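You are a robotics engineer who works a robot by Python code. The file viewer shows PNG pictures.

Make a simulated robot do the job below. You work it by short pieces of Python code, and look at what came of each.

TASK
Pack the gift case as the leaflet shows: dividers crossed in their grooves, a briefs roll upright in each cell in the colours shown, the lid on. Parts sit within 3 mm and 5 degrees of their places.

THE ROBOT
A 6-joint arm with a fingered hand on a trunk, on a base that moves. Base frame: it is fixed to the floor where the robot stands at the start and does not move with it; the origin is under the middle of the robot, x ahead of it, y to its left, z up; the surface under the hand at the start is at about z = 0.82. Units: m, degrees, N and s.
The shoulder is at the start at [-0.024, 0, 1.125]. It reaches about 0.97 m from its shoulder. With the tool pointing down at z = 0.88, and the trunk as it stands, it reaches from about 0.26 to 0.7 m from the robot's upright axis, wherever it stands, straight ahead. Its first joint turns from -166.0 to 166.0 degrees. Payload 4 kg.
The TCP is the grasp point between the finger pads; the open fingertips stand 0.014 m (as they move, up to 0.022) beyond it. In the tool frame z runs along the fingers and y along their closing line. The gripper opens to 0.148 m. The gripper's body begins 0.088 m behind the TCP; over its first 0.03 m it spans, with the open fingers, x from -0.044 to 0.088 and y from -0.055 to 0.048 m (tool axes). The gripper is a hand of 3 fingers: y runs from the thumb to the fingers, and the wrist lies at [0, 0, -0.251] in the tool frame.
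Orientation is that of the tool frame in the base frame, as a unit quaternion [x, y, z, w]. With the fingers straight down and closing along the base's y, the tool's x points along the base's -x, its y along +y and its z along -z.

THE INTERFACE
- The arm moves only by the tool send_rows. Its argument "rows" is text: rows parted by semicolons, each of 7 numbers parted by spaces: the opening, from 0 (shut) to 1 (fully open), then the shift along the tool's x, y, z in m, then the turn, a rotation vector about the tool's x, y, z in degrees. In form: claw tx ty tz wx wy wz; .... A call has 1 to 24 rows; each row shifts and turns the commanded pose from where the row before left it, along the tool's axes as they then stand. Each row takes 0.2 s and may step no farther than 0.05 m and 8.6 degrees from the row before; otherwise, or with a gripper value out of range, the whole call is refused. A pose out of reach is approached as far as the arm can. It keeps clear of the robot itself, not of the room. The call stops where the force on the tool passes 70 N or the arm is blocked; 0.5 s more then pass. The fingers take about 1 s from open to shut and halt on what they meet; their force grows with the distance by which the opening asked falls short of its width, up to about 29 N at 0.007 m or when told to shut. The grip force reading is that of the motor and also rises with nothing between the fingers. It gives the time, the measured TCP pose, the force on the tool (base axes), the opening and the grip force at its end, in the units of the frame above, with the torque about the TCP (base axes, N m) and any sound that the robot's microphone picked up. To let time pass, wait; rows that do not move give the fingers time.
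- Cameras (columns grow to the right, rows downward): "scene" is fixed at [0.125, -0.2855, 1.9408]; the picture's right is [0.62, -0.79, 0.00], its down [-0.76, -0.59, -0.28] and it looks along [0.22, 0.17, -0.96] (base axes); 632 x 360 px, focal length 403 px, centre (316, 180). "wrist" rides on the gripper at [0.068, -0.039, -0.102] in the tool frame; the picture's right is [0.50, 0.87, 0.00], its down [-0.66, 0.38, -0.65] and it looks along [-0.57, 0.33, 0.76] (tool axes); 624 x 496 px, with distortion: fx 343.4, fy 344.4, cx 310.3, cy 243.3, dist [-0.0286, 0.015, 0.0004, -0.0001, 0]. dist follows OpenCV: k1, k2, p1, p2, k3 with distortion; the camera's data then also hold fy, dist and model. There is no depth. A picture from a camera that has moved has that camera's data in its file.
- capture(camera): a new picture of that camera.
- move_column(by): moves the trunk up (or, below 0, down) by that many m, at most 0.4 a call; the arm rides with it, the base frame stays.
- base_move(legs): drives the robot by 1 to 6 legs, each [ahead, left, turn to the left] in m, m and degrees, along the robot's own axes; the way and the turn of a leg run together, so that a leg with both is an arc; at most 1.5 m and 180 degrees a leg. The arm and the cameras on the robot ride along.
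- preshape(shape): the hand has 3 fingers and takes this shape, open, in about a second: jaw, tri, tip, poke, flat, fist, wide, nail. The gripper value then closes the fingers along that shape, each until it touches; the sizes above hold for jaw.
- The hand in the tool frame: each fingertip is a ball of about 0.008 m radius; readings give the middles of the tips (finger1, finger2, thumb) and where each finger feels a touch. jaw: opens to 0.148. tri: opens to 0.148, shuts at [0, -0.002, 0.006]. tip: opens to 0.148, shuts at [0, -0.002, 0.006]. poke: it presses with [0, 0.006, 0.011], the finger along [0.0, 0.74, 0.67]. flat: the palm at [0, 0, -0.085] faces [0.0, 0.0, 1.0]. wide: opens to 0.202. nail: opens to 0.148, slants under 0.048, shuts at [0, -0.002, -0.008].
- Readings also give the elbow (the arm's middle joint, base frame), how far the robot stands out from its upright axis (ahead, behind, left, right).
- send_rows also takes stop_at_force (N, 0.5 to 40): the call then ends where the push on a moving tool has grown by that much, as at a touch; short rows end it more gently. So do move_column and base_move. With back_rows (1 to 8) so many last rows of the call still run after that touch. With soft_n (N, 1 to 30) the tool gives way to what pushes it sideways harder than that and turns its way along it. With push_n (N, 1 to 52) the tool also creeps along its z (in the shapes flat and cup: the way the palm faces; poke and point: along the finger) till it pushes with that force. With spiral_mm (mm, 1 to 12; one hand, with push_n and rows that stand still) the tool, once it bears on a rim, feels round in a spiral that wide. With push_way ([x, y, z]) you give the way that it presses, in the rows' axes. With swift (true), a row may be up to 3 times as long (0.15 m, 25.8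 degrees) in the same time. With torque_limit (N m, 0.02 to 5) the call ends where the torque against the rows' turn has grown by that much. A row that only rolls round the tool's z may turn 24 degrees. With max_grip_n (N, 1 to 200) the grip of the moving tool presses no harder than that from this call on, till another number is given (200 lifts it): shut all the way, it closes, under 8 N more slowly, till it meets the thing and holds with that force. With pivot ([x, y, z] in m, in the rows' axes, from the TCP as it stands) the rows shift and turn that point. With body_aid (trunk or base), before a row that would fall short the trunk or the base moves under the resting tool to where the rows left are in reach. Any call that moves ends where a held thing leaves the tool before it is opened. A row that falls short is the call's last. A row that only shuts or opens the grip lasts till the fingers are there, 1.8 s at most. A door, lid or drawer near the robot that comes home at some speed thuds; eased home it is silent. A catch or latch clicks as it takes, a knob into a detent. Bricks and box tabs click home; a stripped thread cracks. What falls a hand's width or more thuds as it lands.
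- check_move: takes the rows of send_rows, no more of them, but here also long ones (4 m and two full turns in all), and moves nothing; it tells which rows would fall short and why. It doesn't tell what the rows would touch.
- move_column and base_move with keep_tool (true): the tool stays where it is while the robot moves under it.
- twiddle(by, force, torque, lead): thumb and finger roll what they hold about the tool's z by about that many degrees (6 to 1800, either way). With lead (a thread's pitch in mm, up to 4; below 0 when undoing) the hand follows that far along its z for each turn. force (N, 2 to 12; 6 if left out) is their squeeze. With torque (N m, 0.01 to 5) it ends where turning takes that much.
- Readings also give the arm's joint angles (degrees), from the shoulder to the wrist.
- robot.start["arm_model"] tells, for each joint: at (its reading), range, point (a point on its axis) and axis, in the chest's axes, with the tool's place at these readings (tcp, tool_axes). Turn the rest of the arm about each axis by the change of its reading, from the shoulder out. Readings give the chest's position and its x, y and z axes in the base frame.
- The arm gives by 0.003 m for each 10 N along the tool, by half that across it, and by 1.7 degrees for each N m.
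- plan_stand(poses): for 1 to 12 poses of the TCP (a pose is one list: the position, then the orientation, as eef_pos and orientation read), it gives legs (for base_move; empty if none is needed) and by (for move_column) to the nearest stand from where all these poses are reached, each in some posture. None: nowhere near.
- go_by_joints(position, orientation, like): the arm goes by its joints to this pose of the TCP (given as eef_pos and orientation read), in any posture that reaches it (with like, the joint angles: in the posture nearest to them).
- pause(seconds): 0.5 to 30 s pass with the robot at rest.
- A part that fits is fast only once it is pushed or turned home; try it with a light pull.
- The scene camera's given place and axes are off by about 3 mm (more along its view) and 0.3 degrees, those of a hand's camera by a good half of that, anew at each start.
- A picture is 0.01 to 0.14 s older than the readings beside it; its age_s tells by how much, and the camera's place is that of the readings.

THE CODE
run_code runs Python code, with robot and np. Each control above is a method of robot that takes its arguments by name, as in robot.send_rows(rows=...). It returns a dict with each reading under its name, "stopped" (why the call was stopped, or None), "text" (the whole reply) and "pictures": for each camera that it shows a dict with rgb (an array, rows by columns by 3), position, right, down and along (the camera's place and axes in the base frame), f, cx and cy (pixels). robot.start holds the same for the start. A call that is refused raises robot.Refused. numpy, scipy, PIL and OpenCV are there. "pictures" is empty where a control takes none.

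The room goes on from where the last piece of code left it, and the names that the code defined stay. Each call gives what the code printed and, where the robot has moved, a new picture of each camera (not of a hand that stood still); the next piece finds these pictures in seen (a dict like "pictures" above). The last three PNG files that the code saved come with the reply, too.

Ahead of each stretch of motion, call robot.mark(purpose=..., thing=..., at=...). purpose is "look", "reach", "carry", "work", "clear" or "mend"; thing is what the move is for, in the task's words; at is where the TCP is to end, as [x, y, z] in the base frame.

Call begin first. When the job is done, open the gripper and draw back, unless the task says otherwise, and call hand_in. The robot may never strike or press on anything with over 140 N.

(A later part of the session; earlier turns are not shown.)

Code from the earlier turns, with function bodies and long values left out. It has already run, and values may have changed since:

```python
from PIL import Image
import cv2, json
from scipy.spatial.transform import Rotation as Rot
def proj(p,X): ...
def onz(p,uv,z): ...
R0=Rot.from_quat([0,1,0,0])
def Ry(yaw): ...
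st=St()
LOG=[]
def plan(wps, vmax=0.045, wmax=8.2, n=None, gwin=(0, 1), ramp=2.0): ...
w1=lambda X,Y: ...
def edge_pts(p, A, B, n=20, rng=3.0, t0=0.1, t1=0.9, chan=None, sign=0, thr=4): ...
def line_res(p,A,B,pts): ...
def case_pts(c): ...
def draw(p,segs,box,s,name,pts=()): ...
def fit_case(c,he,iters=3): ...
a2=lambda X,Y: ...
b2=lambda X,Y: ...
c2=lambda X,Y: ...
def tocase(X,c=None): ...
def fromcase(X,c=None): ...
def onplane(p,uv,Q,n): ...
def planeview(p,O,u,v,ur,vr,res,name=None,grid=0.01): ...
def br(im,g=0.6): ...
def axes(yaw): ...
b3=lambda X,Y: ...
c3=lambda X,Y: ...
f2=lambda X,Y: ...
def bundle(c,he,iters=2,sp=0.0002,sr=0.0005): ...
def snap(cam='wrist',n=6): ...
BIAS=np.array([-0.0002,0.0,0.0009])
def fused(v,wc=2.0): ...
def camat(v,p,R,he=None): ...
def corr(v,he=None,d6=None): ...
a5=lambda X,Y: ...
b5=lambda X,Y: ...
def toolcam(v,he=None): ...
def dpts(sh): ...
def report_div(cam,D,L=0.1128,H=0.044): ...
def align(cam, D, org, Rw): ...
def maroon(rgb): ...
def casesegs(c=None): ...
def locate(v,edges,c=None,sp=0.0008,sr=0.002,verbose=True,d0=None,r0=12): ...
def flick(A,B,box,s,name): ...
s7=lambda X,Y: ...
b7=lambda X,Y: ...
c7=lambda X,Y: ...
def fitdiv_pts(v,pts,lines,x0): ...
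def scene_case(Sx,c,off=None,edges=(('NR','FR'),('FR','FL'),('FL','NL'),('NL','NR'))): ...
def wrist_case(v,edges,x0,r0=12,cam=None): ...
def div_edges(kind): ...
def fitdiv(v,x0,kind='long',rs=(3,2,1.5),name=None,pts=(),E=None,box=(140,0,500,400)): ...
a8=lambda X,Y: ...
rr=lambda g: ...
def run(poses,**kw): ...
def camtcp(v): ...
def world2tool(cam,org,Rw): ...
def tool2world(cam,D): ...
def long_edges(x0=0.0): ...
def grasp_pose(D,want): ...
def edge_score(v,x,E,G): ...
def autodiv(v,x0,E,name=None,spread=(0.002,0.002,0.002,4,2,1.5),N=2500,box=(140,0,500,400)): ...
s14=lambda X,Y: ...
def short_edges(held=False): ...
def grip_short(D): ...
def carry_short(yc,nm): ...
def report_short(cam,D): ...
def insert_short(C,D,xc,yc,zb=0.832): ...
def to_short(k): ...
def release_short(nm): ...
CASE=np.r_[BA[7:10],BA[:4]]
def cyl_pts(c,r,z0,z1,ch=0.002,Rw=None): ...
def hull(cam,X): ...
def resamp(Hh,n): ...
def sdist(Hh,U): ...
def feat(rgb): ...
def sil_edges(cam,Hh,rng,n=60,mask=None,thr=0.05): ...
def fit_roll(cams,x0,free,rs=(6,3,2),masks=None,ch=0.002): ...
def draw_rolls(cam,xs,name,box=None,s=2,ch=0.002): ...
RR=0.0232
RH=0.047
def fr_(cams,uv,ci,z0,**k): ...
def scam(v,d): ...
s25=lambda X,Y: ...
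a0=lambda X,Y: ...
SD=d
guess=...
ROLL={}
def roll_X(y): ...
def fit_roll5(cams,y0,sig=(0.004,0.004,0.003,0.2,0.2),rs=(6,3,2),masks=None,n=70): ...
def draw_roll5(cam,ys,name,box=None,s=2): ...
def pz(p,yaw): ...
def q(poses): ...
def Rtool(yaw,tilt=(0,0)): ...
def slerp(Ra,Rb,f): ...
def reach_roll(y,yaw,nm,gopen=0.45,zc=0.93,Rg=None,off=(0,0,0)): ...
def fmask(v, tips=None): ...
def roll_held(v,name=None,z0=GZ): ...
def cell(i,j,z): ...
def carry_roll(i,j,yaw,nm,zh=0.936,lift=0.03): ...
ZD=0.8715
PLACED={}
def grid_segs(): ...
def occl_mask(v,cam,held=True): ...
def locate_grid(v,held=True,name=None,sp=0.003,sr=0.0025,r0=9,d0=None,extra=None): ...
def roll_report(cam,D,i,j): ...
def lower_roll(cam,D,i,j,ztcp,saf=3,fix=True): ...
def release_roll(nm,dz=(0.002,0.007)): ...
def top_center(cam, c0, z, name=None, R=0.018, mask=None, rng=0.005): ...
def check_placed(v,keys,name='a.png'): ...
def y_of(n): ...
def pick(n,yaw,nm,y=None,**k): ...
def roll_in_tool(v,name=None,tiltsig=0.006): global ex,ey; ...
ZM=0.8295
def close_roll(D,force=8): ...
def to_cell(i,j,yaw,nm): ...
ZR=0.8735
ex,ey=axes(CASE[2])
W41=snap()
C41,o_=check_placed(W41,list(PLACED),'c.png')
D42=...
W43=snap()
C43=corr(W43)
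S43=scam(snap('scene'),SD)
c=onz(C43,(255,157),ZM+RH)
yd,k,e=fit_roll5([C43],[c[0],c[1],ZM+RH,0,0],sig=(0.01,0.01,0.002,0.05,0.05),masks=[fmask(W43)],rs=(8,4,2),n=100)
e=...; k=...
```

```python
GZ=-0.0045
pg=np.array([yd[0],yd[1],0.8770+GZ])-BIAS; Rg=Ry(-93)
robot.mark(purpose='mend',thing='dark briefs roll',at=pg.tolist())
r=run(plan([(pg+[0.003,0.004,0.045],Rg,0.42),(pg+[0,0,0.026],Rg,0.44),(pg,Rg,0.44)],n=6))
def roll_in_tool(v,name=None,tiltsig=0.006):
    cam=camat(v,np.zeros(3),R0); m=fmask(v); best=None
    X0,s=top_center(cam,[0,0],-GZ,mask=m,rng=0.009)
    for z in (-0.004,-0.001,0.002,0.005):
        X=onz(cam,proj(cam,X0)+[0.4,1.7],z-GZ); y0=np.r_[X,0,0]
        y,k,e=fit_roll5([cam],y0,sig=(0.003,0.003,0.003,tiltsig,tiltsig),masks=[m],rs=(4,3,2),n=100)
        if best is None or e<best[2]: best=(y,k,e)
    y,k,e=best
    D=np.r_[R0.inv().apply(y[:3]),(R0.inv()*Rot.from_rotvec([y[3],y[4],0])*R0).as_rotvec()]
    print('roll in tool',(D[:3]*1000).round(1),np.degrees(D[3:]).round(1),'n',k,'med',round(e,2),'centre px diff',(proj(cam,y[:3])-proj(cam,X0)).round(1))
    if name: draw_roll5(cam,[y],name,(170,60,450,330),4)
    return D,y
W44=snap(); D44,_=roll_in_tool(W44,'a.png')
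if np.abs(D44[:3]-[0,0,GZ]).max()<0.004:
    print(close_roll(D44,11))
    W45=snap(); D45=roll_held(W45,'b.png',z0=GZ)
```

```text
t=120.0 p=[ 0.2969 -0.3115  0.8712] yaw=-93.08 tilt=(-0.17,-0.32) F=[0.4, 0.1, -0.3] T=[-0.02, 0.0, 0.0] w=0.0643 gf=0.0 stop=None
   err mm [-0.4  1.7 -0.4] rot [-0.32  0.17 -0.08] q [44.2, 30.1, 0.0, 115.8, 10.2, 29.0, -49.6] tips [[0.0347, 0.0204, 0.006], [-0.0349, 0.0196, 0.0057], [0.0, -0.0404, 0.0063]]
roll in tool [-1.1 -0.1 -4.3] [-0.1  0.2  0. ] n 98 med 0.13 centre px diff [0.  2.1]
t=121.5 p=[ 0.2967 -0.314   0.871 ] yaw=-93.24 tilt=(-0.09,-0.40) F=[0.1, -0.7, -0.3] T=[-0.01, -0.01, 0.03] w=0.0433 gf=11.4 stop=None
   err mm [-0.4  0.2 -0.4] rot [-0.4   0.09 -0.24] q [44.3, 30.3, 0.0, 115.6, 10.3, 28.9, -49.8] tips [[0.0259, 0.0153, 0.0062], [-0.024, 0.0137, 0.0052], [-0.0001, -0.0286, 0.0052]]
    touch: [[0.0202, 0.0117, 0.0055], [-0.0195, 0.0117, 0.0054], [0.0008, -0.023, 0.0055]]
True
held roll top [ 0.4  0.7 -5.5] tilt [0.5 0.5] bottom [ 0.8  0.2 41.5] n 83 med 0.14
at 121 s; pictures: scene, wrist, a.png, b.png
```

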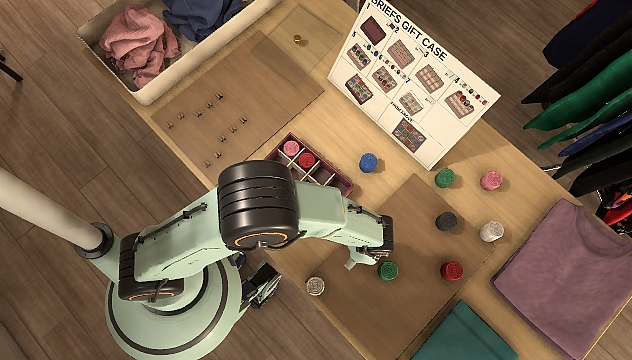

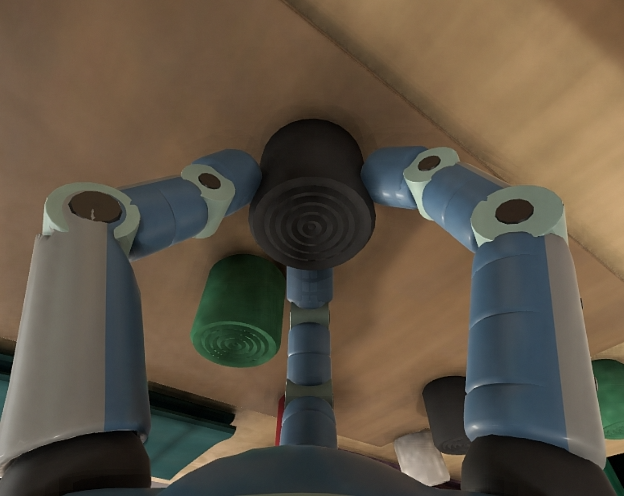

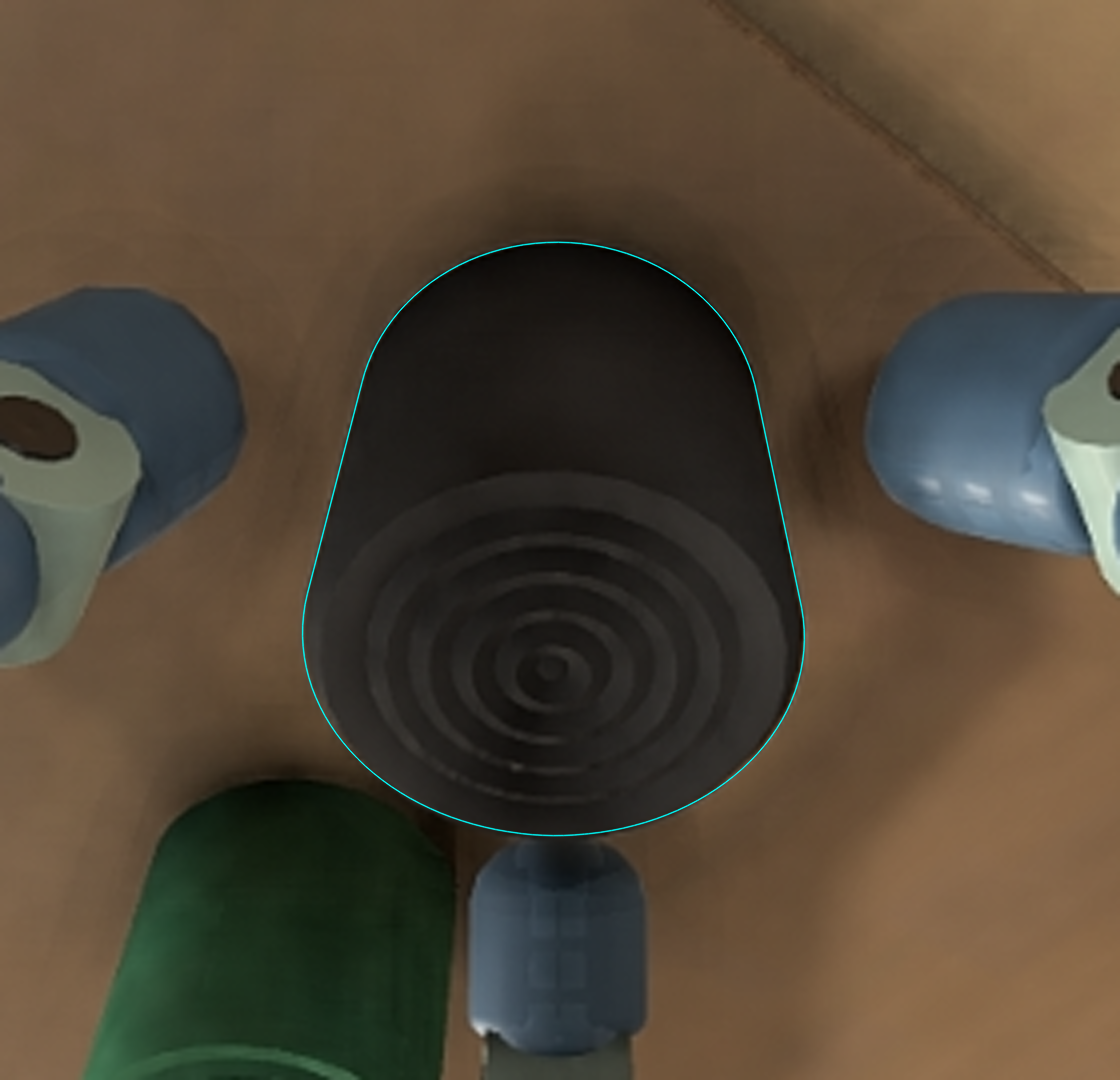

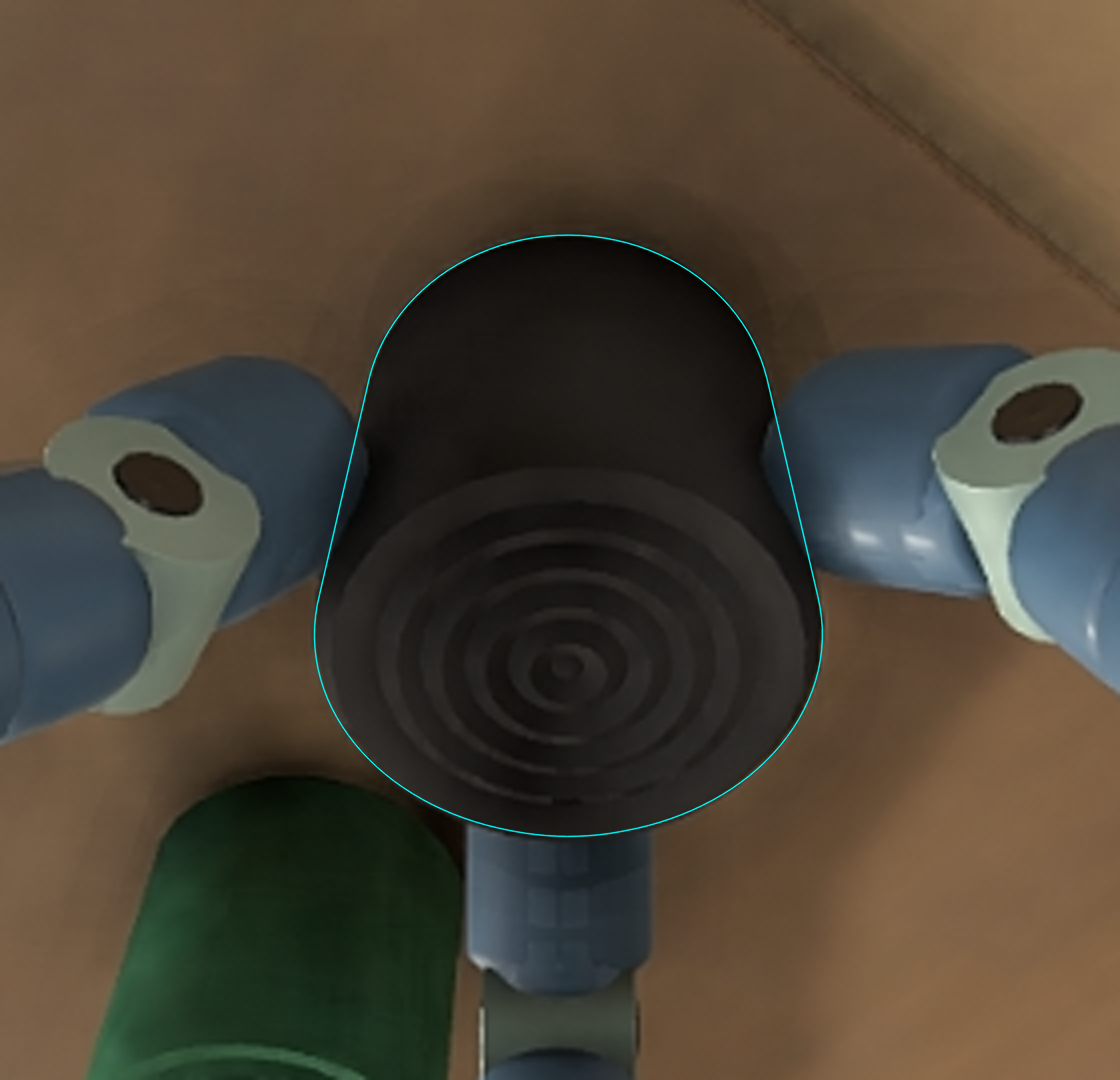

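```python
def occl_mask(v,cam,held=True):
    m=cv2.dilate(fmask(v).astype(np.uint8),np.ones((7,7)))
    if held: cv2.fillConvexPoly(m,hull(camat(v,np.zeros(3),R0),cyl_pts([0,0],RR+0.002,-RH+0.001,0.008)).round().astype(np.int32),1)
    for (i,j) in PLACED:
        X=cyl_pts(cell(i,j,0)[:2],RR+0.0015,ZD,0.8755,0.001)
        if (proj(cam,X)>-5000).all() and np.abs(proj(cam,X)).max()<3000: cv2.fillConvexPoly(m,hull(cam,X).round().astype(np.int32),1)
    return m>0
OBS={}
def seen_rolls(cam,v,held=True):
    m=fmask(v).astype(np.uint8)
    if held: cv2.fillConvexPoly(m,hull(camat(v,np.zeros(3),R0),cyl_pts([0,0],RR+0.002,-RH+0.001,0.008)).round().astype(np.int32),1)
    m=m>0
    for k in PLACED:
        c=cell(*k,ZR); u=proj(cam,c)
        if 12<u[0]<612 and 12<u[1]<430 and not m[int(u[1]),int(u[0])] and np.linalg.norm(c-cam['position'])<0.24:
            X,s=top_center(cam,c,ZR,mask=m); d=(tocase(X)-tocase(c))*1000; ry=tocase(X)-tocase(cam['position'])
            print('  ',k,PLACED[k],'off',d[:2].round(1),'score %.2f'%s,'slope',(ry[:2]/-ry[2]).round(2))
            if s>0.4: OBS.setdefault(k,[]).append((d[:2],ry[:2]/-ry[2]))
def to_cell(i,j,yaw,nm):
    r=carry_roll(i,j,yaw,nm,zh=0.933)
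    if r is None or r['stopped']: return None
    v=snap(); D=roll_held(v,'a.png',z0=GZ); C=locate_grid(v,name='b.png'); roll_report(C,D,i,j); seen_rolls(C,v); return v,D,C
W46,D46,C46=to_cell(1,-0.5,-93,'dark briefs roll')
```

```text
t=124.2 p=[ 0.3995 -0.1031  0.9322] yaw=-93.24 tilt=(-0.25,-0.40) F=[0.0, 0.8, 0.5] T=[0.0, -0.01, -0.01] w=0.0425 gf=11.0 stop=None
   err mm [ 0.1 -0.2 -0.8] rot [-0.4   0.25 -0.24] q [13.7, 19.8, 0.0, 117.2, 2.4, 35.8, -12.2] tips [[0.0242, 0.0149, 0.0056], [-0.024, 0.0137, 0.0052], [-0.0001, -0.0279, 0.0059]]
    touch: [[0.0207, 0.0122, 0.006], [-0.0205, 0.0114, 0.005], [0.0009, -0.0227, 0.0061]]
held roll top [ 0.3  0.8 -5.6] tilt [0.2 0.6] bottom [ 0.7  0.7 41.4] n 79 med 0.13
grid d [0.7 0.4 0.3] [-0.08  0.01 -0.02] n 68 med 0.11 sd [0.15 0.15 0.19]
vs cell: top [  1.6   0.7 939.1] bottom [  1.4   0.9 892.1] tcp [  0.8   0.4 933.5]
   (1, 0.5) red off [ 1.2 -1.3] score 0.69 slope [ 0.24 -0.08]
at 124 s; pictures: scene, wrist, a.png, b.png
```

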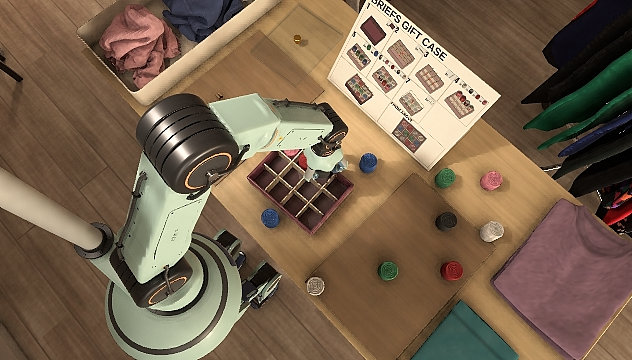

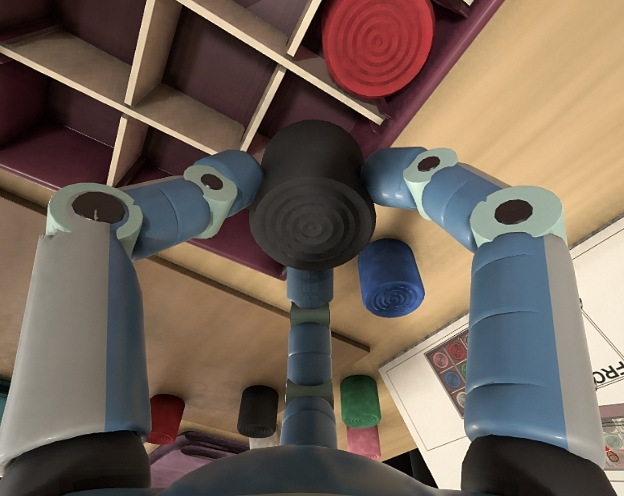

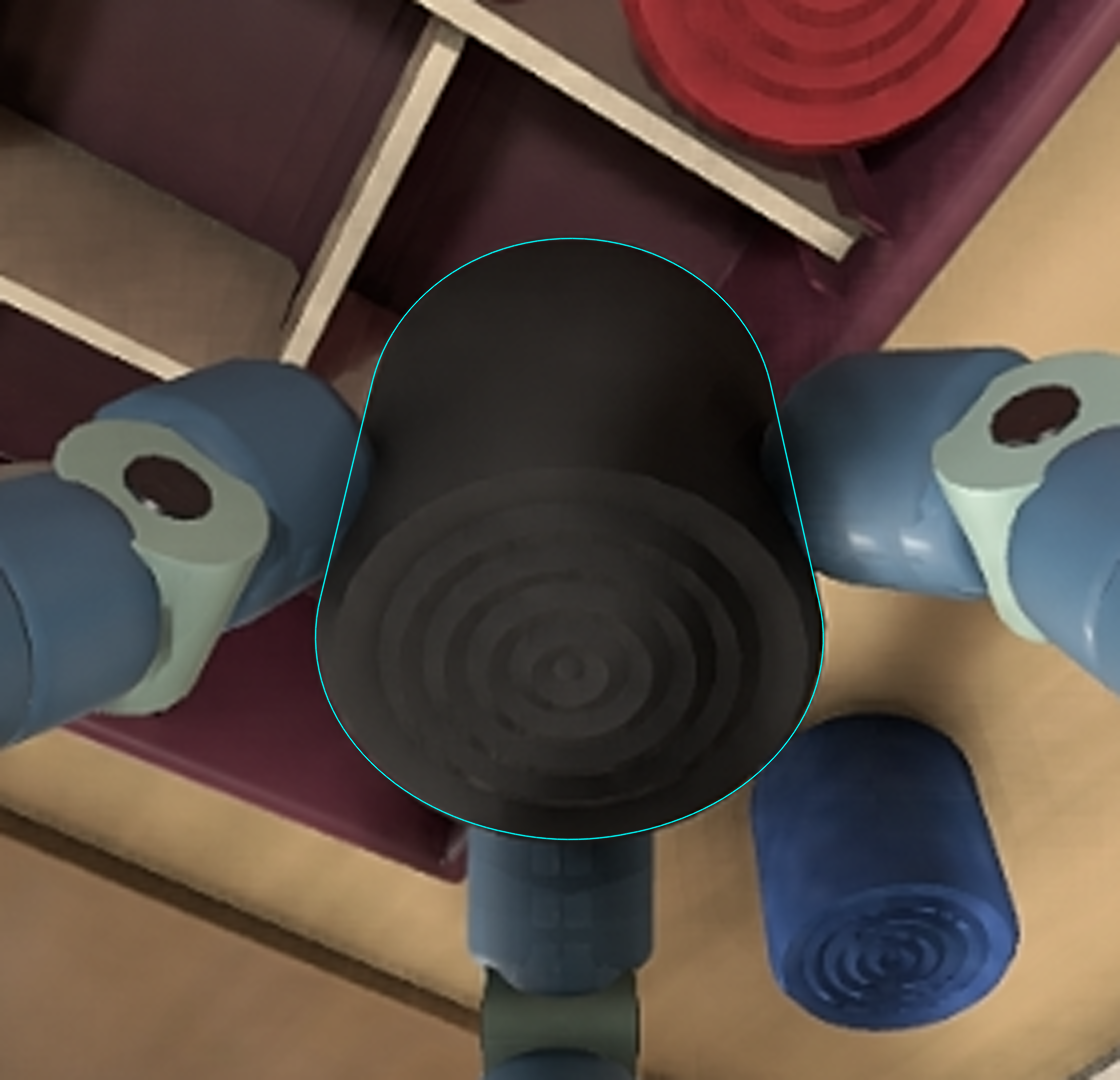

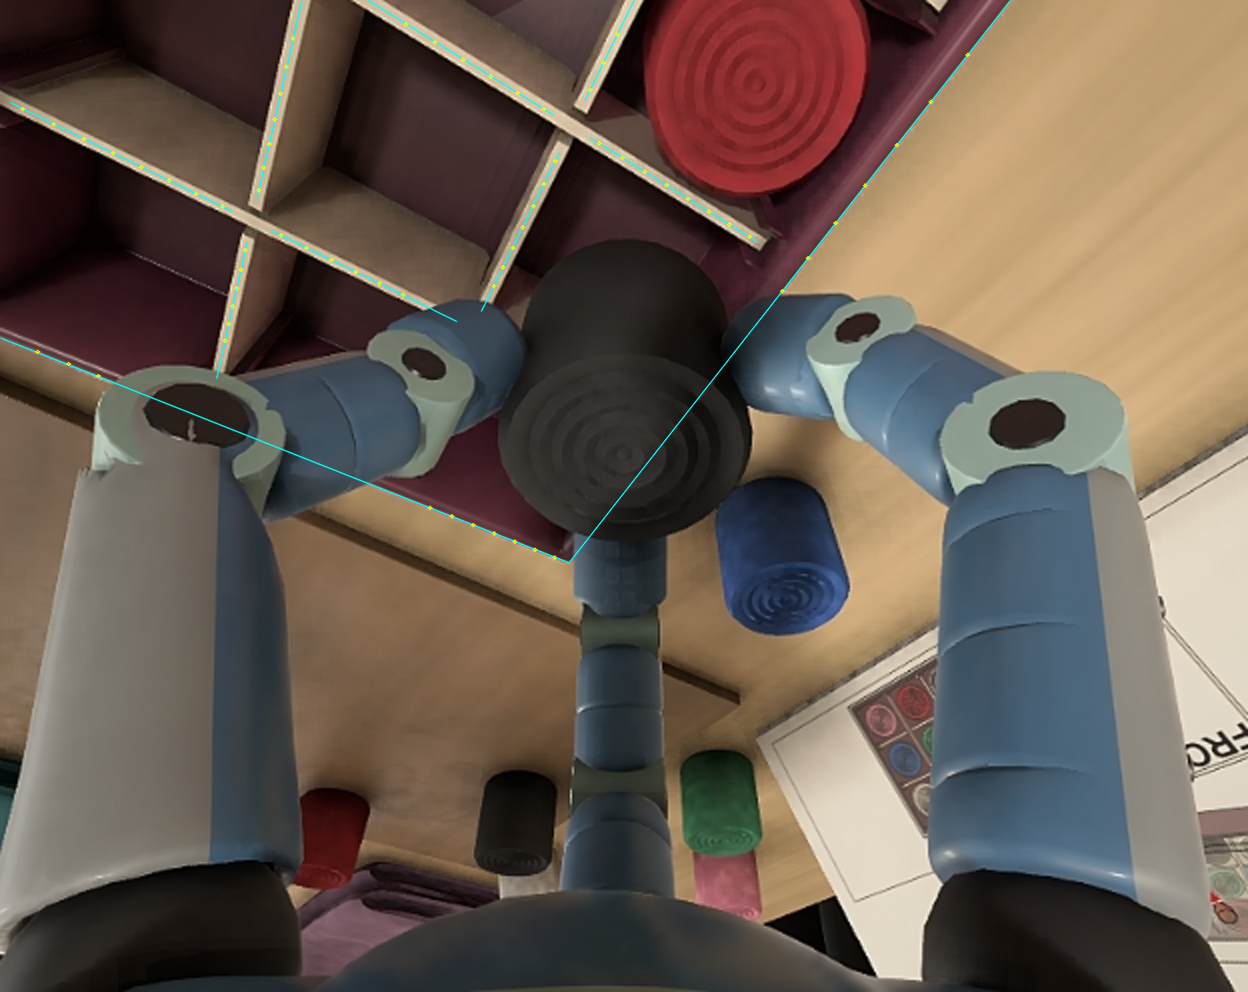

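```python
def lower_roll(cam,D,i,j,ztcp,saf=3,aim=(-0.0004,0.0006)):
    p,R=cam['T']; Rw=R*Rot.from_rotvec(D[3:]); ax=Rw.apply([0,0,1]); rv=np.cross(ax,[0,0,-1.])
    if np.linalg.norm(rv)<np.radians(1.5): rv=rv*0
    Rc=Rot.from_rotvec(rv); mid=p+(Rc*R).apply(D[:3]+Rot.from_rotvec(D[3:]).apply([0,0,RH*0.55]))
    dxy=cell(i,j,0)+aim[0]*ex+aim[1]*ey-mid; dxy[2]=0; p_=st.p+dxy; dz=ztcp-p[2]; Rn=Rc*st.R
    n=int(np.ceil(-dz/0.0049)); pl=[(p_+[0,0,dz*k/n]-dxy*max(0,1-k/2),slerp(st.R,Rn,min(1,k/2)),0) for k in range(1,n+1)]
    return run(pl,stop_at_force=saf)
def put(C,D,i,j,nm,col,ztcp=0.8865,dz=(0.002,0.008),**k):
    r=lower_roll(C,D,i,j,ztcp,**k)
    v=snap(); C2=locate_grid(v); t,b=roll_report(C2,D,i,j)
    if np.hypot(*((t+b)[:2]/2))>0.002 or C2['T'][0][2]>ztcp+0.006: print('not released'); return None
    r=release_roll(nm,dz); PLACED[(i,j)]=col
    v=snap(); C3,o=check_placed(v,[(i,j)],'c.png'); seen_rolls(C3,v,False); return o.get((i,j))
o_=put(C46,D46,1,-0.5,'dark briefs roll','dark')
```

```text
t=126.5 p=[ 0.3981 -0.1039  0.8842] yaw=-93.16 tilt=(-0.18,-0.48) F=[0.4, -0.4, 0.6] T=[-0.02, 0.0, 0.02] w=0.0420 gf=11.1 stop=None
   err mm [ 0.6 -0.9 -1.8] rot [-0.48  0.17 -0.16] q [13.6, 25.4, 0.0, 118.2, 3.0, 29.2, -12.9] tips [[0.026, 0.0144, 0.0061], [-0.024, 0.0137, 0.0052], [-0.0001, -0.0279, 0.0059]]
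    touch: [[0.02, 0.0123, 0.0063], [-0.0209, 0.0104, 0.0056], [0.0004, -0.0228, 0.006]]
grid d [0.6 0.2 0.7] [-0.02 -0.04 -0.02] n 51 med 0.14 sd [0.07 0.12 0.13]
vs cell: top [ -0.4   0.1 892.2] bottom [ -0.6   0.3 845.2] tcp [ -1.3  -0.2 886.6]
t=127.4 p=[ 0.3988 -0.1035  0.894 ] yaw=-93.24 tilt=(-0.09,-0.40) F=[-0.5, 0.2, 0.9] T=[-0.02, 0.0, -0.01] w=0.0534 gf=0.1 stop=None
   err mm [ 1.3 -0.5 -0. ] rot [-0.4   0.09 -0.24] q [13.7, 24.2, 0.0, 118.2, 2.9, 30.2, -12.8] tips [[0.0312, 0.0173, 0.007], [-0.0296, 0.0164, 0.0056], [0.0003, -0.0355, 0.0059]]
grid d [0.4 0.2 0.6] [-0.07 -0.08 -0.02] n 72 med 0.13 sd [0.09 0.09 0.13]
(1, -0.5) dark off mm [-0.9  0.3] score 0.60
   (1, 0.5) red off [ 1.5 -1.3] score 0.73 slope [ 0.33 -0.1 ]
   (1, -0.5) dark off [-0.9  0.3] score 0.60 slope [ 0.31 -0.55]
at 127 s; pictures: scene, wrist, c.png
```

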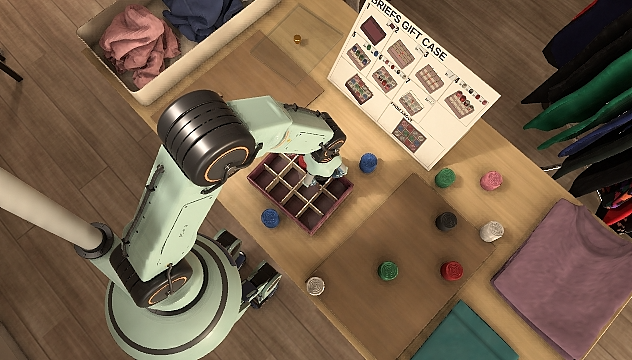

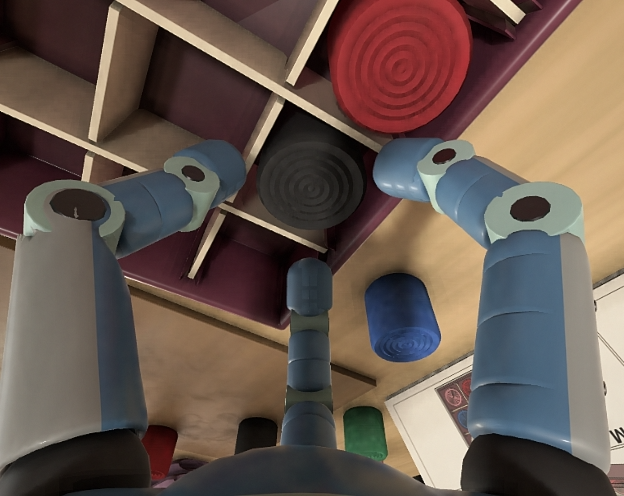

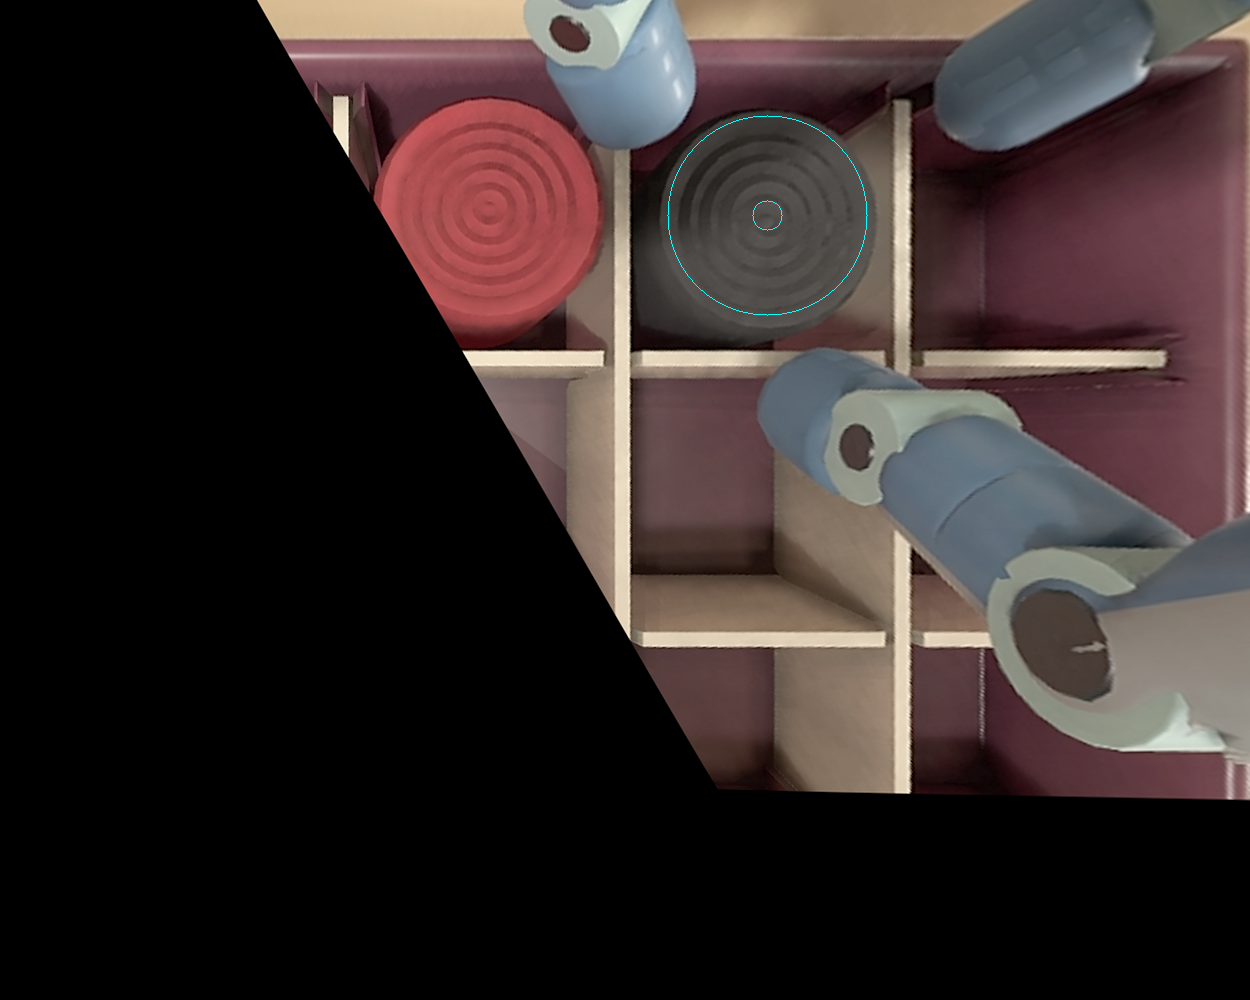

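```python
import inspect
s=snap('scene'); Image.fromarray(cv2.resize(s['rgb'],None,fx=2.5,fy=2.5,interpolation=cv2.INTER_CUBIC)).save('a.png')
v=snap('wrist'); Image.fromarray(v['rgb']).save('b.png')
print({k:st.last[k] for k in st.last if k not in('pictures','text')})
```

```text
{'stopped': None, 'clock': 127.4, 'eef_pos': [0.3988, -0.1035, 0.894], 'orientation': [0.727, 0.687, -0.003, 0.002], 'contact_force': [-0.5, 0.2, 0.9], 'torque': [-0.02, 0.0, -0.01], 'width': 0.0534, 'finger_force': 0.1, 'shape': 'jaw', 'fingertips': [[0.0312, 0.0173, 0.007], [-0.0296, 0.0164, 0.0056], [0.0003, -0.0355, 0.0059]], 'joint angles': [13.7, 24.2, 0.0, 118.2, 2.9, 30.2, -12.8], 'elbow': [0.1995, -0.044, 1.4237], "joints allow a turn about the tool's z of": [180.0, -160.0], 'trunk travel left (down, up)': [-0.275, 0.042], 'robot x, y, heading': [-0.0012, -0.0001, 0.2], 'stands out': [0.454, 0.278, 0.352, 0.26], 'chest position': [-0.0541, 0.0008, 1.1295], 'chest axes': [[0.9912, 0.0, -0.1323], [0.0, 1.0, 0.0], [0.1323, 0.0, 0.9912]]}
at 127 s; pictures: a.png, b.png
```

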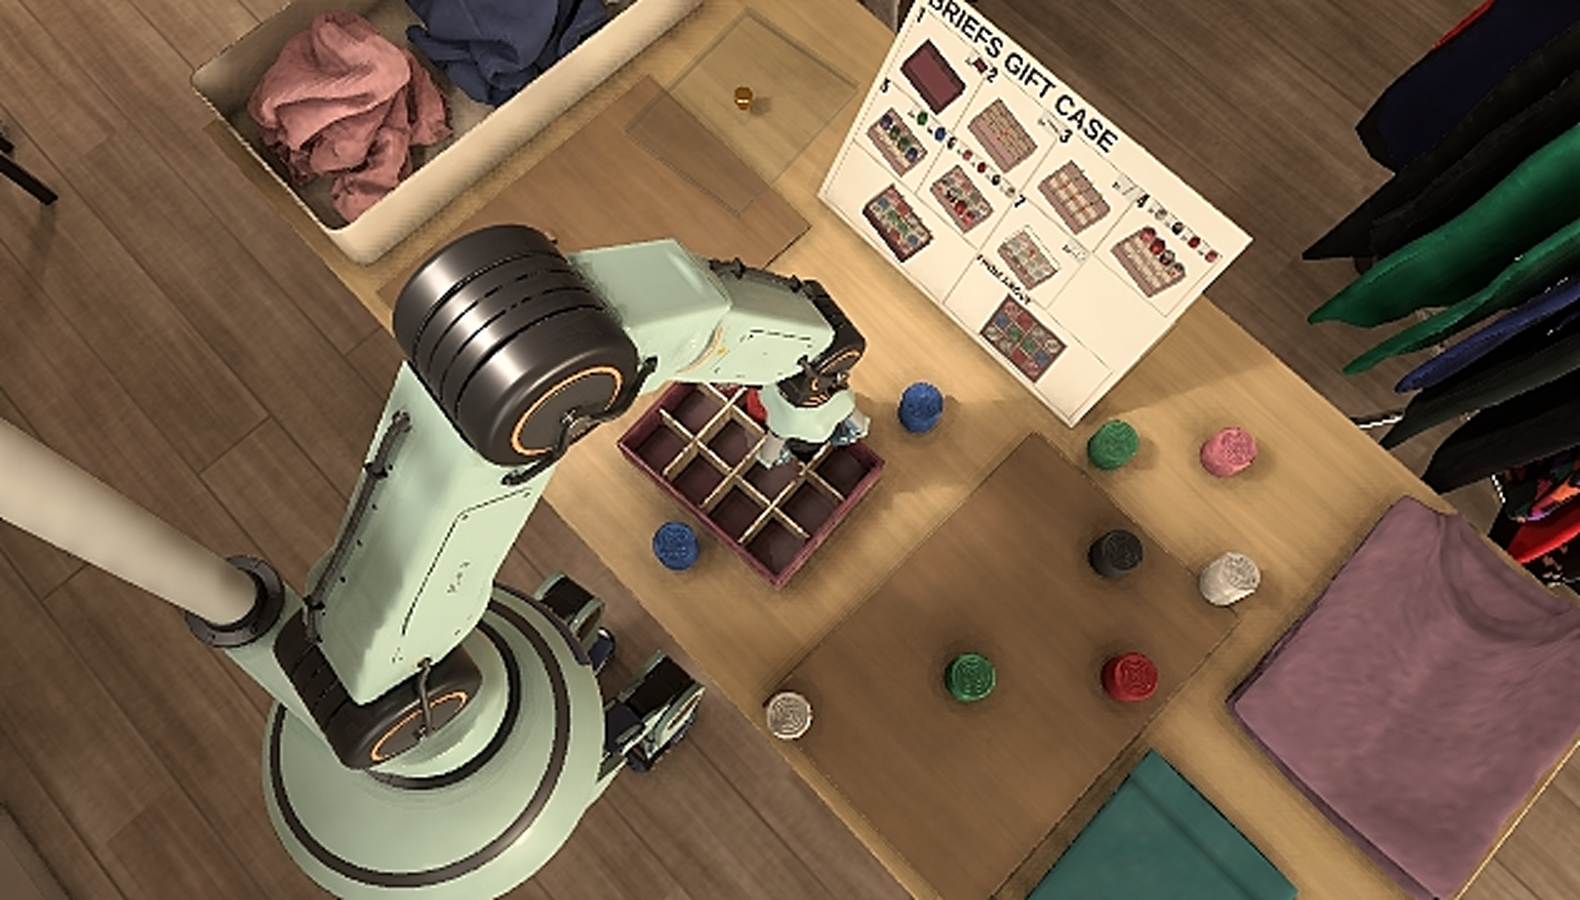

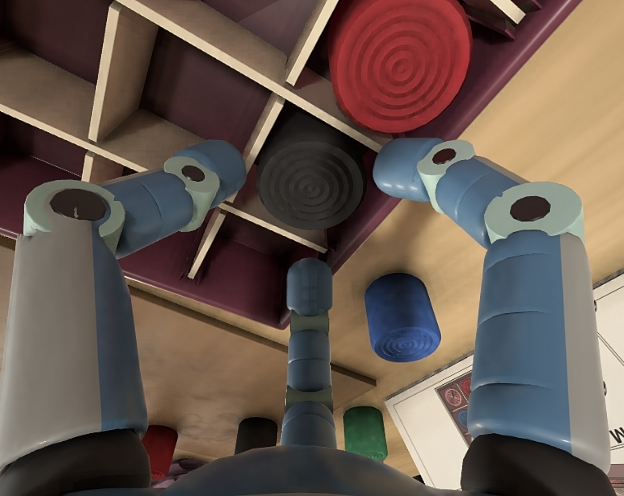

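```python
nm='white briefs roll'
res=pick('whiteN',-78,nm)
if res: v,D=res
```

```text
t=130.3 p=[ 0.1484 -0.2752  0.8724] yaw=-78.23 tilt=(-0.06,-0.25) F=[0.2, -0.2, 0.0] T=[0.0, -0.01, 0.03] w=0.0652 gf=0.0 stop=None
   err mm [-1.6  0.4  1.3] rot [-0.25  0.06 -0.23] q [57.6, 21.7, 0.0, 139.0, 22.9, 16.2, -91.3] tips [[0.0357, 0.0203, 0.0062], [-0.0345, 0.0199, 0.006], [0.0004, -0.0414, 0.0063]]
roll in tool [ 1.1 -0.4 -5.4] [-0.1 -0.2  0. ] n 95 med 0.19 centre px diff [0.4 1.8]
at 130 s; pictures: scene, wrist, a.png
```

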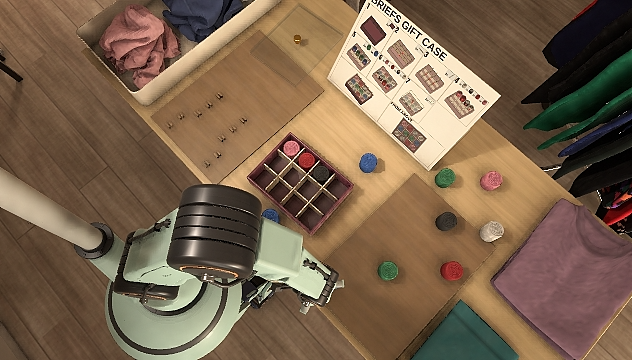

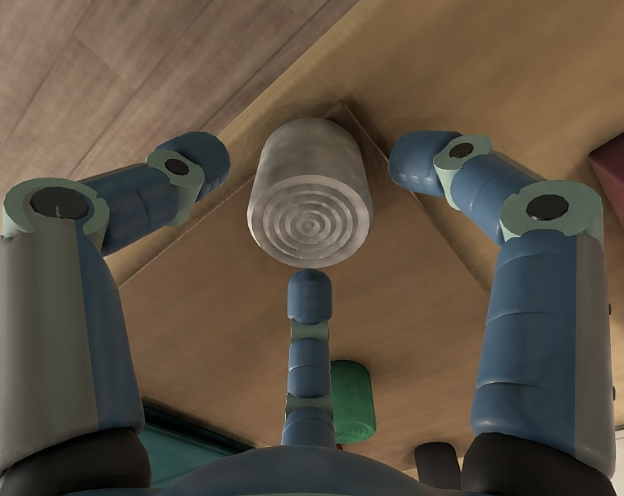

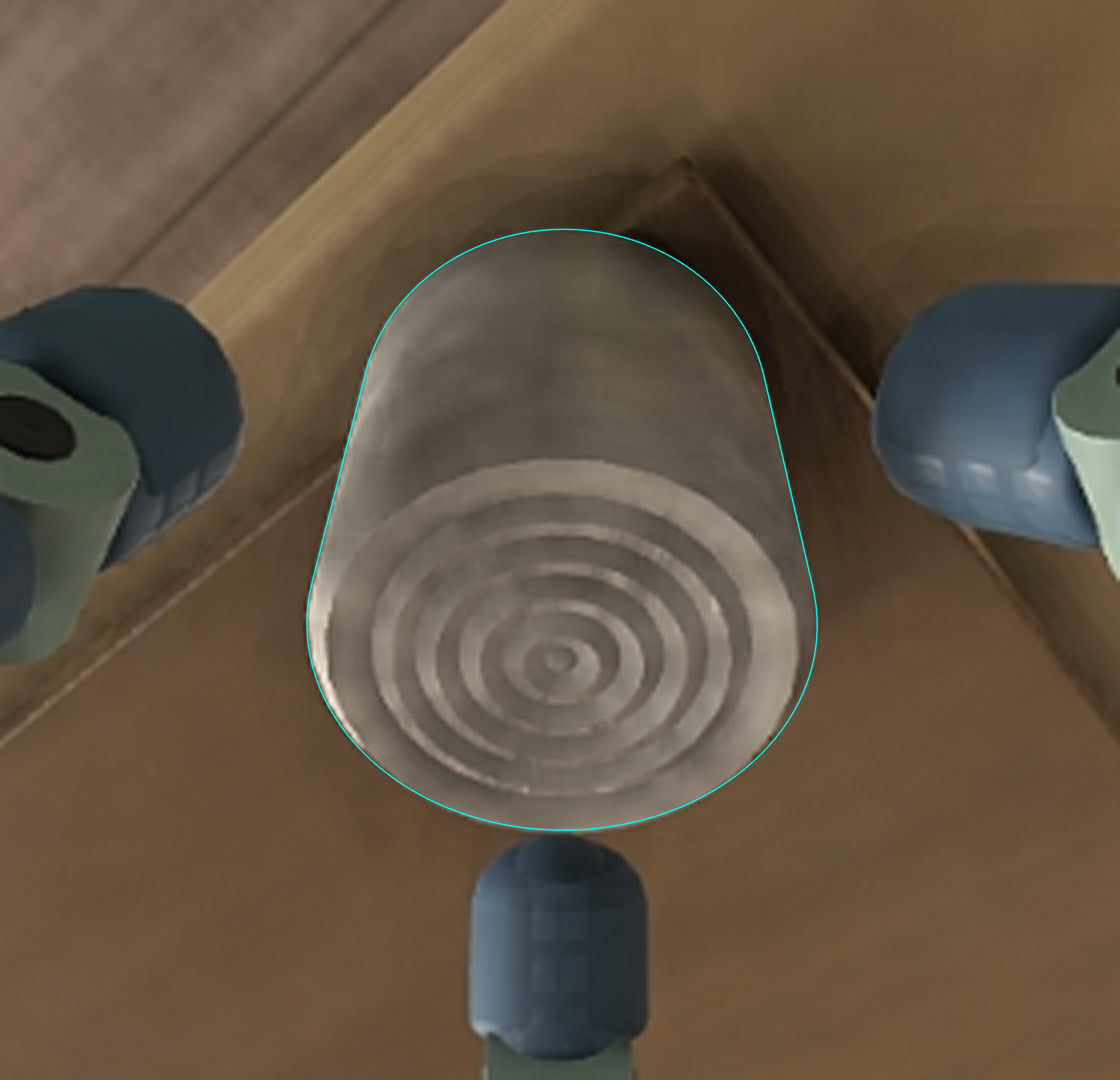

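```python
S_lid=scam(snap('scene',12),SD); V_white=v
ok=close_roll(D,11); print(ok)
if ok:
    res=to_cell(1,-1.5,-78,nm)
    if res: v,D,C=res
```

```text
t=131.9 p=[ 0.1494 -0.2732  0.8733] yaw=-78.23 tilt=(-0.06,-0.25) F=[-0.2, -0.1, 0.4] T=[-0.02, 0.02, -0.03] w=0.0429 gf=11.4 stop=None
   err mm [0.  1.4 1.3] rot [-0.25  0.06 -0.23] q [57.6, 21.5, 0.0, 139.1, 22.8, 16.3, -91.1] tips [[0.0254, 0.0157, 0.0054], [-0.0241, 0.0148, 0.0062], [0.0003, -0.028, 0.005]]
    touch: [[0.0213, 0.0114, 0.0042], [-0.0208, 0.0118, 0.0041], [0.0009, -0.0222, 0.0056]]
True
t=133.6 p=[ 0.217  -0.2423  0.9427] yaw=-78.23 tilt=(-0.27,-0.52) F=[-0.3, -0.2, -0.7] T=[-0.01, 0.0, 0.01] w=0.0208 gf=0.0 stop=stopped in row 7: the held thing left the tool; the commanded pose is now the measured one
   err mm [-0.5  0.6 -0.3] rot [-0.52  0.27 -0.23] q [45.7, 10.3, 0.0, 134.5, 9.6, 30.1, -65.6] tips [[0.0151, 0.0084, 0.0051], [-0.0149, 0.0099, 0.0059], [-0.0003, -0.0181, 0.0055]]
at 134 s; pictures: scene, wrist
```

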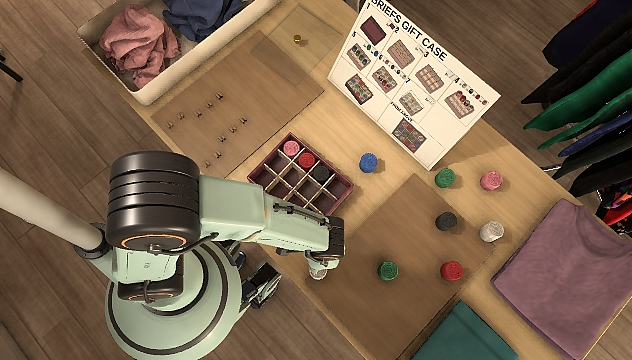

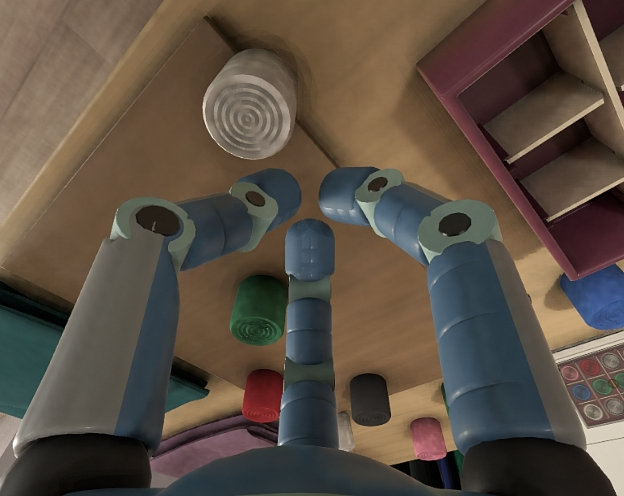

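```python
for k,r in enumerate(LOG):
    if r['clock']>88:
        t=[l for l in r['text'].split('\n') if l.startswith('touch')]
        print(k,r['clock'],r['eef_pos'],'w',r['width'],'gf',r['finger_force'],'F',r['contact_force'],r['fingertips'],t,r['stopped'])
print(LOG[-1]['text']); print(LOG[-2]['text'])
```

```text
34 89.9 [0.5135, -0.2753, 0.8734] w 0.066 gf 0.0 F [0.3, 0.7, -0.5] [[0.0353, 0.0211, 0.0058], [-0.0348, 0.021, 0.0059], [-0.0001, -0.0413, 0.006]] [] None
35 91.6 [0.5142, -0.2724, 0.8724] w 0.0433 gf 7.7 F [0.8, -0.3, -0.5] [[0.025, 0.0142, 0.0068], [-0.0248, 0.0154, 0.0046], [-0.0001, -0.0284, 0.0055]] ['touch: [[0.0196, 0.0116, 0.0055], [-0.0214, 0.0126, 0.005], [-0.0006, -0.0233, 0.0061]]'] None
36 94.4 [0.4044, 0.0126, 0.9373] w 0.0433 gf 8.0 F [0.3, -0.1, -0.1] [[0.024, 0.0145, 0.0056], [-0.0262, 0.0148, 0.0054], [-0.0001, -0.0284, 0.0055]] ['touch: [[0.0197, 0.0114, 0.0051], [-0.0215, 0.0113, 0.0052], [-0.0018, -0.0226, 0.0057]]'] None
37 97.2 [0.4057, 0.0117, 0.8896] w 0.0426 gf 8.2 F [-0.4, 0.0, -0.7] [[0.0253, 0.0147, 0.006], [-0.0262, 0.0148, 0.0053], [-0.0004, -0.029, 0.0065]] ['touch: [[0.0205, 0.011, 0.0063], [-0.0217, 0.0113, 0.0051], [-0.0007, -0.0237, 0.0056]]'] stopped in row 11: the force on the tool changed by as much as was asked; the commanded pose now lies on the row's line, as far along as the tool got
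38 98.1 [0.4051, 0.0107, 0.8964] w 0.0536 gf 0.0 F [-0.3, -0.6, 0.8] [[0.0294, 0.0164, 0.0057], [-0.0309, 0.0185, 0.0055], [-0.0001, -0.0348, 0.0061]] [] None
39 101.5 [0.1587, -0.3927, 0.8717] w 0.0652 gf 0.1 F [-0.7, -0.1, -0.7] [[0.0345, 0.0207, 0.0057], [-0.0345, 0.0199, 0.0055], [-0.0009, -0.0414, 0.0061]] [] None
40 103.0 [0.1587, -0.3937, 0.8776] w 0.044 gf 8.8 F [0.3, 0.3, 0.2] [[0.025, 0.0145, 0.0051], [-0.0234, 0.0147, 0.0054], [-0.0001, -0.0298, 0.0056]] ['touch: [[0.02, 0.0105, 0.0053], [-0.0199, 0.0102, 0.0068], [-0.0004, -0.0233, 0.0057]]'] None
41 106.5 [0.4019, -0.0439, 0.9361] w 0.0437 gf 7.8 F [0.7, -0.4, -0.4] [[0.0264, 0.0142, 0.0056], [-0.0234, 0.0147, 0.0054], [0.0, -0.0304, 0.0048]] ['touch: [[0.0206, 0.0109, 0.0061], [-0.02, 0.0106, 0.0064], [-0.0003, -0.0231, 0.0048]]'] None
42 109.5 [0.4043, -0.0449, 0.8835] w 0.0436 gf 8.3 F [0.0, -0.2, 1.2] [[0.025, 0.0145, 0.0063], [-0.0243, 0.0139, 0.0052], [-0.0004, -0.0297, 0.0067]] ['touch: [[0.021, 0.011, 0.0063], [-0.02, 0.0101, 0.0061], [0.0, -0.0244, 0.005]]'] stopped in row 11: the force on the tool changed by as much as was asked; the commanded pose now lies on the row's line, as far along as the tool got
43 110.3 [0.4034, -0.0462, 0.8927] w 0.0524 gf 0.1 F [0.1, -0.4, 1.0] [[0.0289, 0.0163, 0.0058], [-0.028, 0.0163, 0.0068], [-0.0002, -0.0349, 0.0058]] [] None
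44 113.8 [0.2338, -0.4846, 0.876] w 0.0655 gf 0.0 F [0.5, 0.1, -0.3] [[0.0351, 0.0195, 0.0055], [-0.0351, 0.0192, 0.0063], [0.0, -0.0411, 0.0057]] [] None
45 115.4 [0.2311, -0.4827, 0.8758] w 0.0421 gf 7.4 F [-0.6, -0.2, -0.1] [[0.0249, 0.0144, 0.0056], [-0.0249, 0.0144, 0.0063], [-0.0002, -0.0279, 0.0056]] ['touch: [[0.0198, 0.0122, 0.0069], [-0.0203, 0.0119, 0.0055], [0.0007, -0.0226, 0.0053]]'] None
46 117.8 [0.317, -0.2879, 0.9457] w 0.0224 gf 0.1 F [0.8, -0.7, 0.9] [[0.0162, 0.0091, 0.006], [-0.017, 0.0099, 0.0055], [0.0003, -0.019, 0.0061]] [] stopped in row 10: the held thing left the tool; the commanded pose is now the measured one
47 120.0 [0.2969, -0.3115, 0.8712] w 0.0643 gf 0.0 F [0.4, 0.1, -0.3] [[0.0347, 0.0204, 0.006], [-0.0349, 0.0196, 0.0057], [0.0, -0.0404, 0.0063]] [] None
48 121.5 [0.2967, -0.314, 0.871] w 0.0433 gf 11.4 F [0.1, -0.7, -0.3] [[0.0259, 0.0153, 0.0062], [-0.024, 0.0137, 0.0052], [-0.0001, -0.0286, 0.0052]] ['touch: [[0.0202, 0.0117, 0.0055], [-0.0195, 0.0117, 0.0054], [0.0008, -0.023, 0.0055]]'] None
49 124.2 [0.3995, -0.1031, 0.9322] w 0.0425 gf 11.0 F [0.0, 0.8, 0.5] [[0.0242, 0.0149, 0.0056], [-0.024, 0.0137, 0.0052], [-0.0001, -0.0279, 0.0059]] ['touch: [[0.0207, 0.0122, 0.006], [-0.0205, 0.0114, 0.005], [0.0009, -0.0227, 0.0061]]'] None
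50 126.5 [0.3981, -0.1039, 0.8842] w 0.042 gf 11.1 F [0.4, -0.4, 0.6] [[0.026, 0.0144, 0.0061], [-0.024, 0.0137, 0.0052], [-0.0001, -0.0279, 0.0059]] ['touch: [[0.02, 0.0123, 0.0063], [-0.0209, 0.0104, 0.0056], [0.0004, -0.0228, 0.006]]'] None
51 127.4 [0.3988, -0.1035, 0.894] w 0.0534 gf 0.1 F [-0.5, 0.2, 0.9] [[0.0312, 0.0173, 0.007], [-0.0296, 0.0164, 0.0056], [0.0003, -0.0355, 0.0059]] [] None
52 130.3 [0.1484, -0.2752, 0.8724] w 0.0652 gf 0.0 F [0.2, -0.2, 0.0] [[0.0357, 0.0203, 0.0062], [-0.0345, 0.0199, 0.006], [0.0004, -0.0414, 0.0063]] [] None
53 131.9 [0.1494, -0.2732, 0.8733] w 0.0429 gf 11.4 F [-0.2, -0.1, 0.4] [[0.0254, 0.0157, 0.0054], [-0.0241, 0.0148, 0.0062], [0.0003, -0.028, 0.005]] ['touch: [[0.0213, 0.0114, 0.0042], [-0.0208, 0.0118, 0.0041], [0.0009, -0.0222, 0.0056]]'] None
54 133.6 [0.217, -0.2423, 0.9427] w 0.0208 gf 0.0 F [-0.3, -0.2, -0.7] [[0.0151, 0.0084, 0.0051], [-0.0149, 0.0099, 0.0059], [-0.0003, -0.0181, 0.0055]] [] stopped in row 7: the held thing left the tool; the commanded pose is now the measured one
clock: 133.6
eef_pos: [0.217, -0.2423, 0.9427]
orientation: [0.631, 0.776, -0.005, 0.001]
contact_force: [-0.3, -0.2, -0.7]
torque: [-0.01, 0.0, 0.01]
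width: 0.0208
finger_force: 0.0
shape: jaw
fingertips: [[0.0151, 0.0084, 0.0051], [-0.0149, 0.0099, 0.0059], [-0.0003, -0.0181, 0.0055]]
joint angles: [45.7, 10.3, 0.0, 134.5, 9.6, 30.1, -65.6]
elbow: [0.0921, -0.0759, 1.4751]
joints allow a turn about the tool's z of: [240.0, -100.0]
trunk travel left (down, up): [-0.275, 0.042]
robot x, y, heading: [-0.0014, -0.0002, 0.2]
stands out: [0.277, 0.279, 0.352, 0.3]
chest position: [-0.056, -0.0007, 1.1285]
chest axes: [[0.9914, 0.0001, -0.131], [0.0, 1.0, 0.0005], [0.131, -0.0005, 0.9914]]
stopped in row 7: the held thing left the tool; the commanded pose is now the measured one
clock: 131.9
eef_pos: [0.1494, -0.2732, 0.8733]
orientation: [0.631, 0.776, -0.002, 0.001]
contact_force: [-0.2, -0.1, 0.4]
torque: [-0.02, 0.02, -0.03]
width: 0.0429
finger_force: 11.4
shape: jaw
fingertips: [[0.0254, 0.0157, 0.0054], [-0.0241, 0.0148, 0.0062], [0.0003, -0.028, 0.005]]
touch: [[0.0213, 0.0114, 0.0042], [-0.0208, 0.0118, 0.0041], [0.0009, -0.0222, 0.0056]]
joint angles: [57.6, 21.5, 0.0, 139.1, 22.8, 16.3, -91.1]
elbow: [0.1109, -0.1475, 1.4463]
joints allow a turn about the tool's z of: [260.0, -80.0]
trunk travel left (down, up): [-0.275, 0.042]
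robot x, y, heading: [-0.0012, -0.0001, 0.2]
stands out: [0.26, 0.278, 0.352, 0.331]
chest position: [-0.0542, 0.0008, 1.1295]
chest axes: [[0.9912, 0.0, -0.1322], [0.0, 1.0, 0.0], [0.1322, 0.0, 0.9912]]
at 134 s; pictures: none, as the robot has not moved
```

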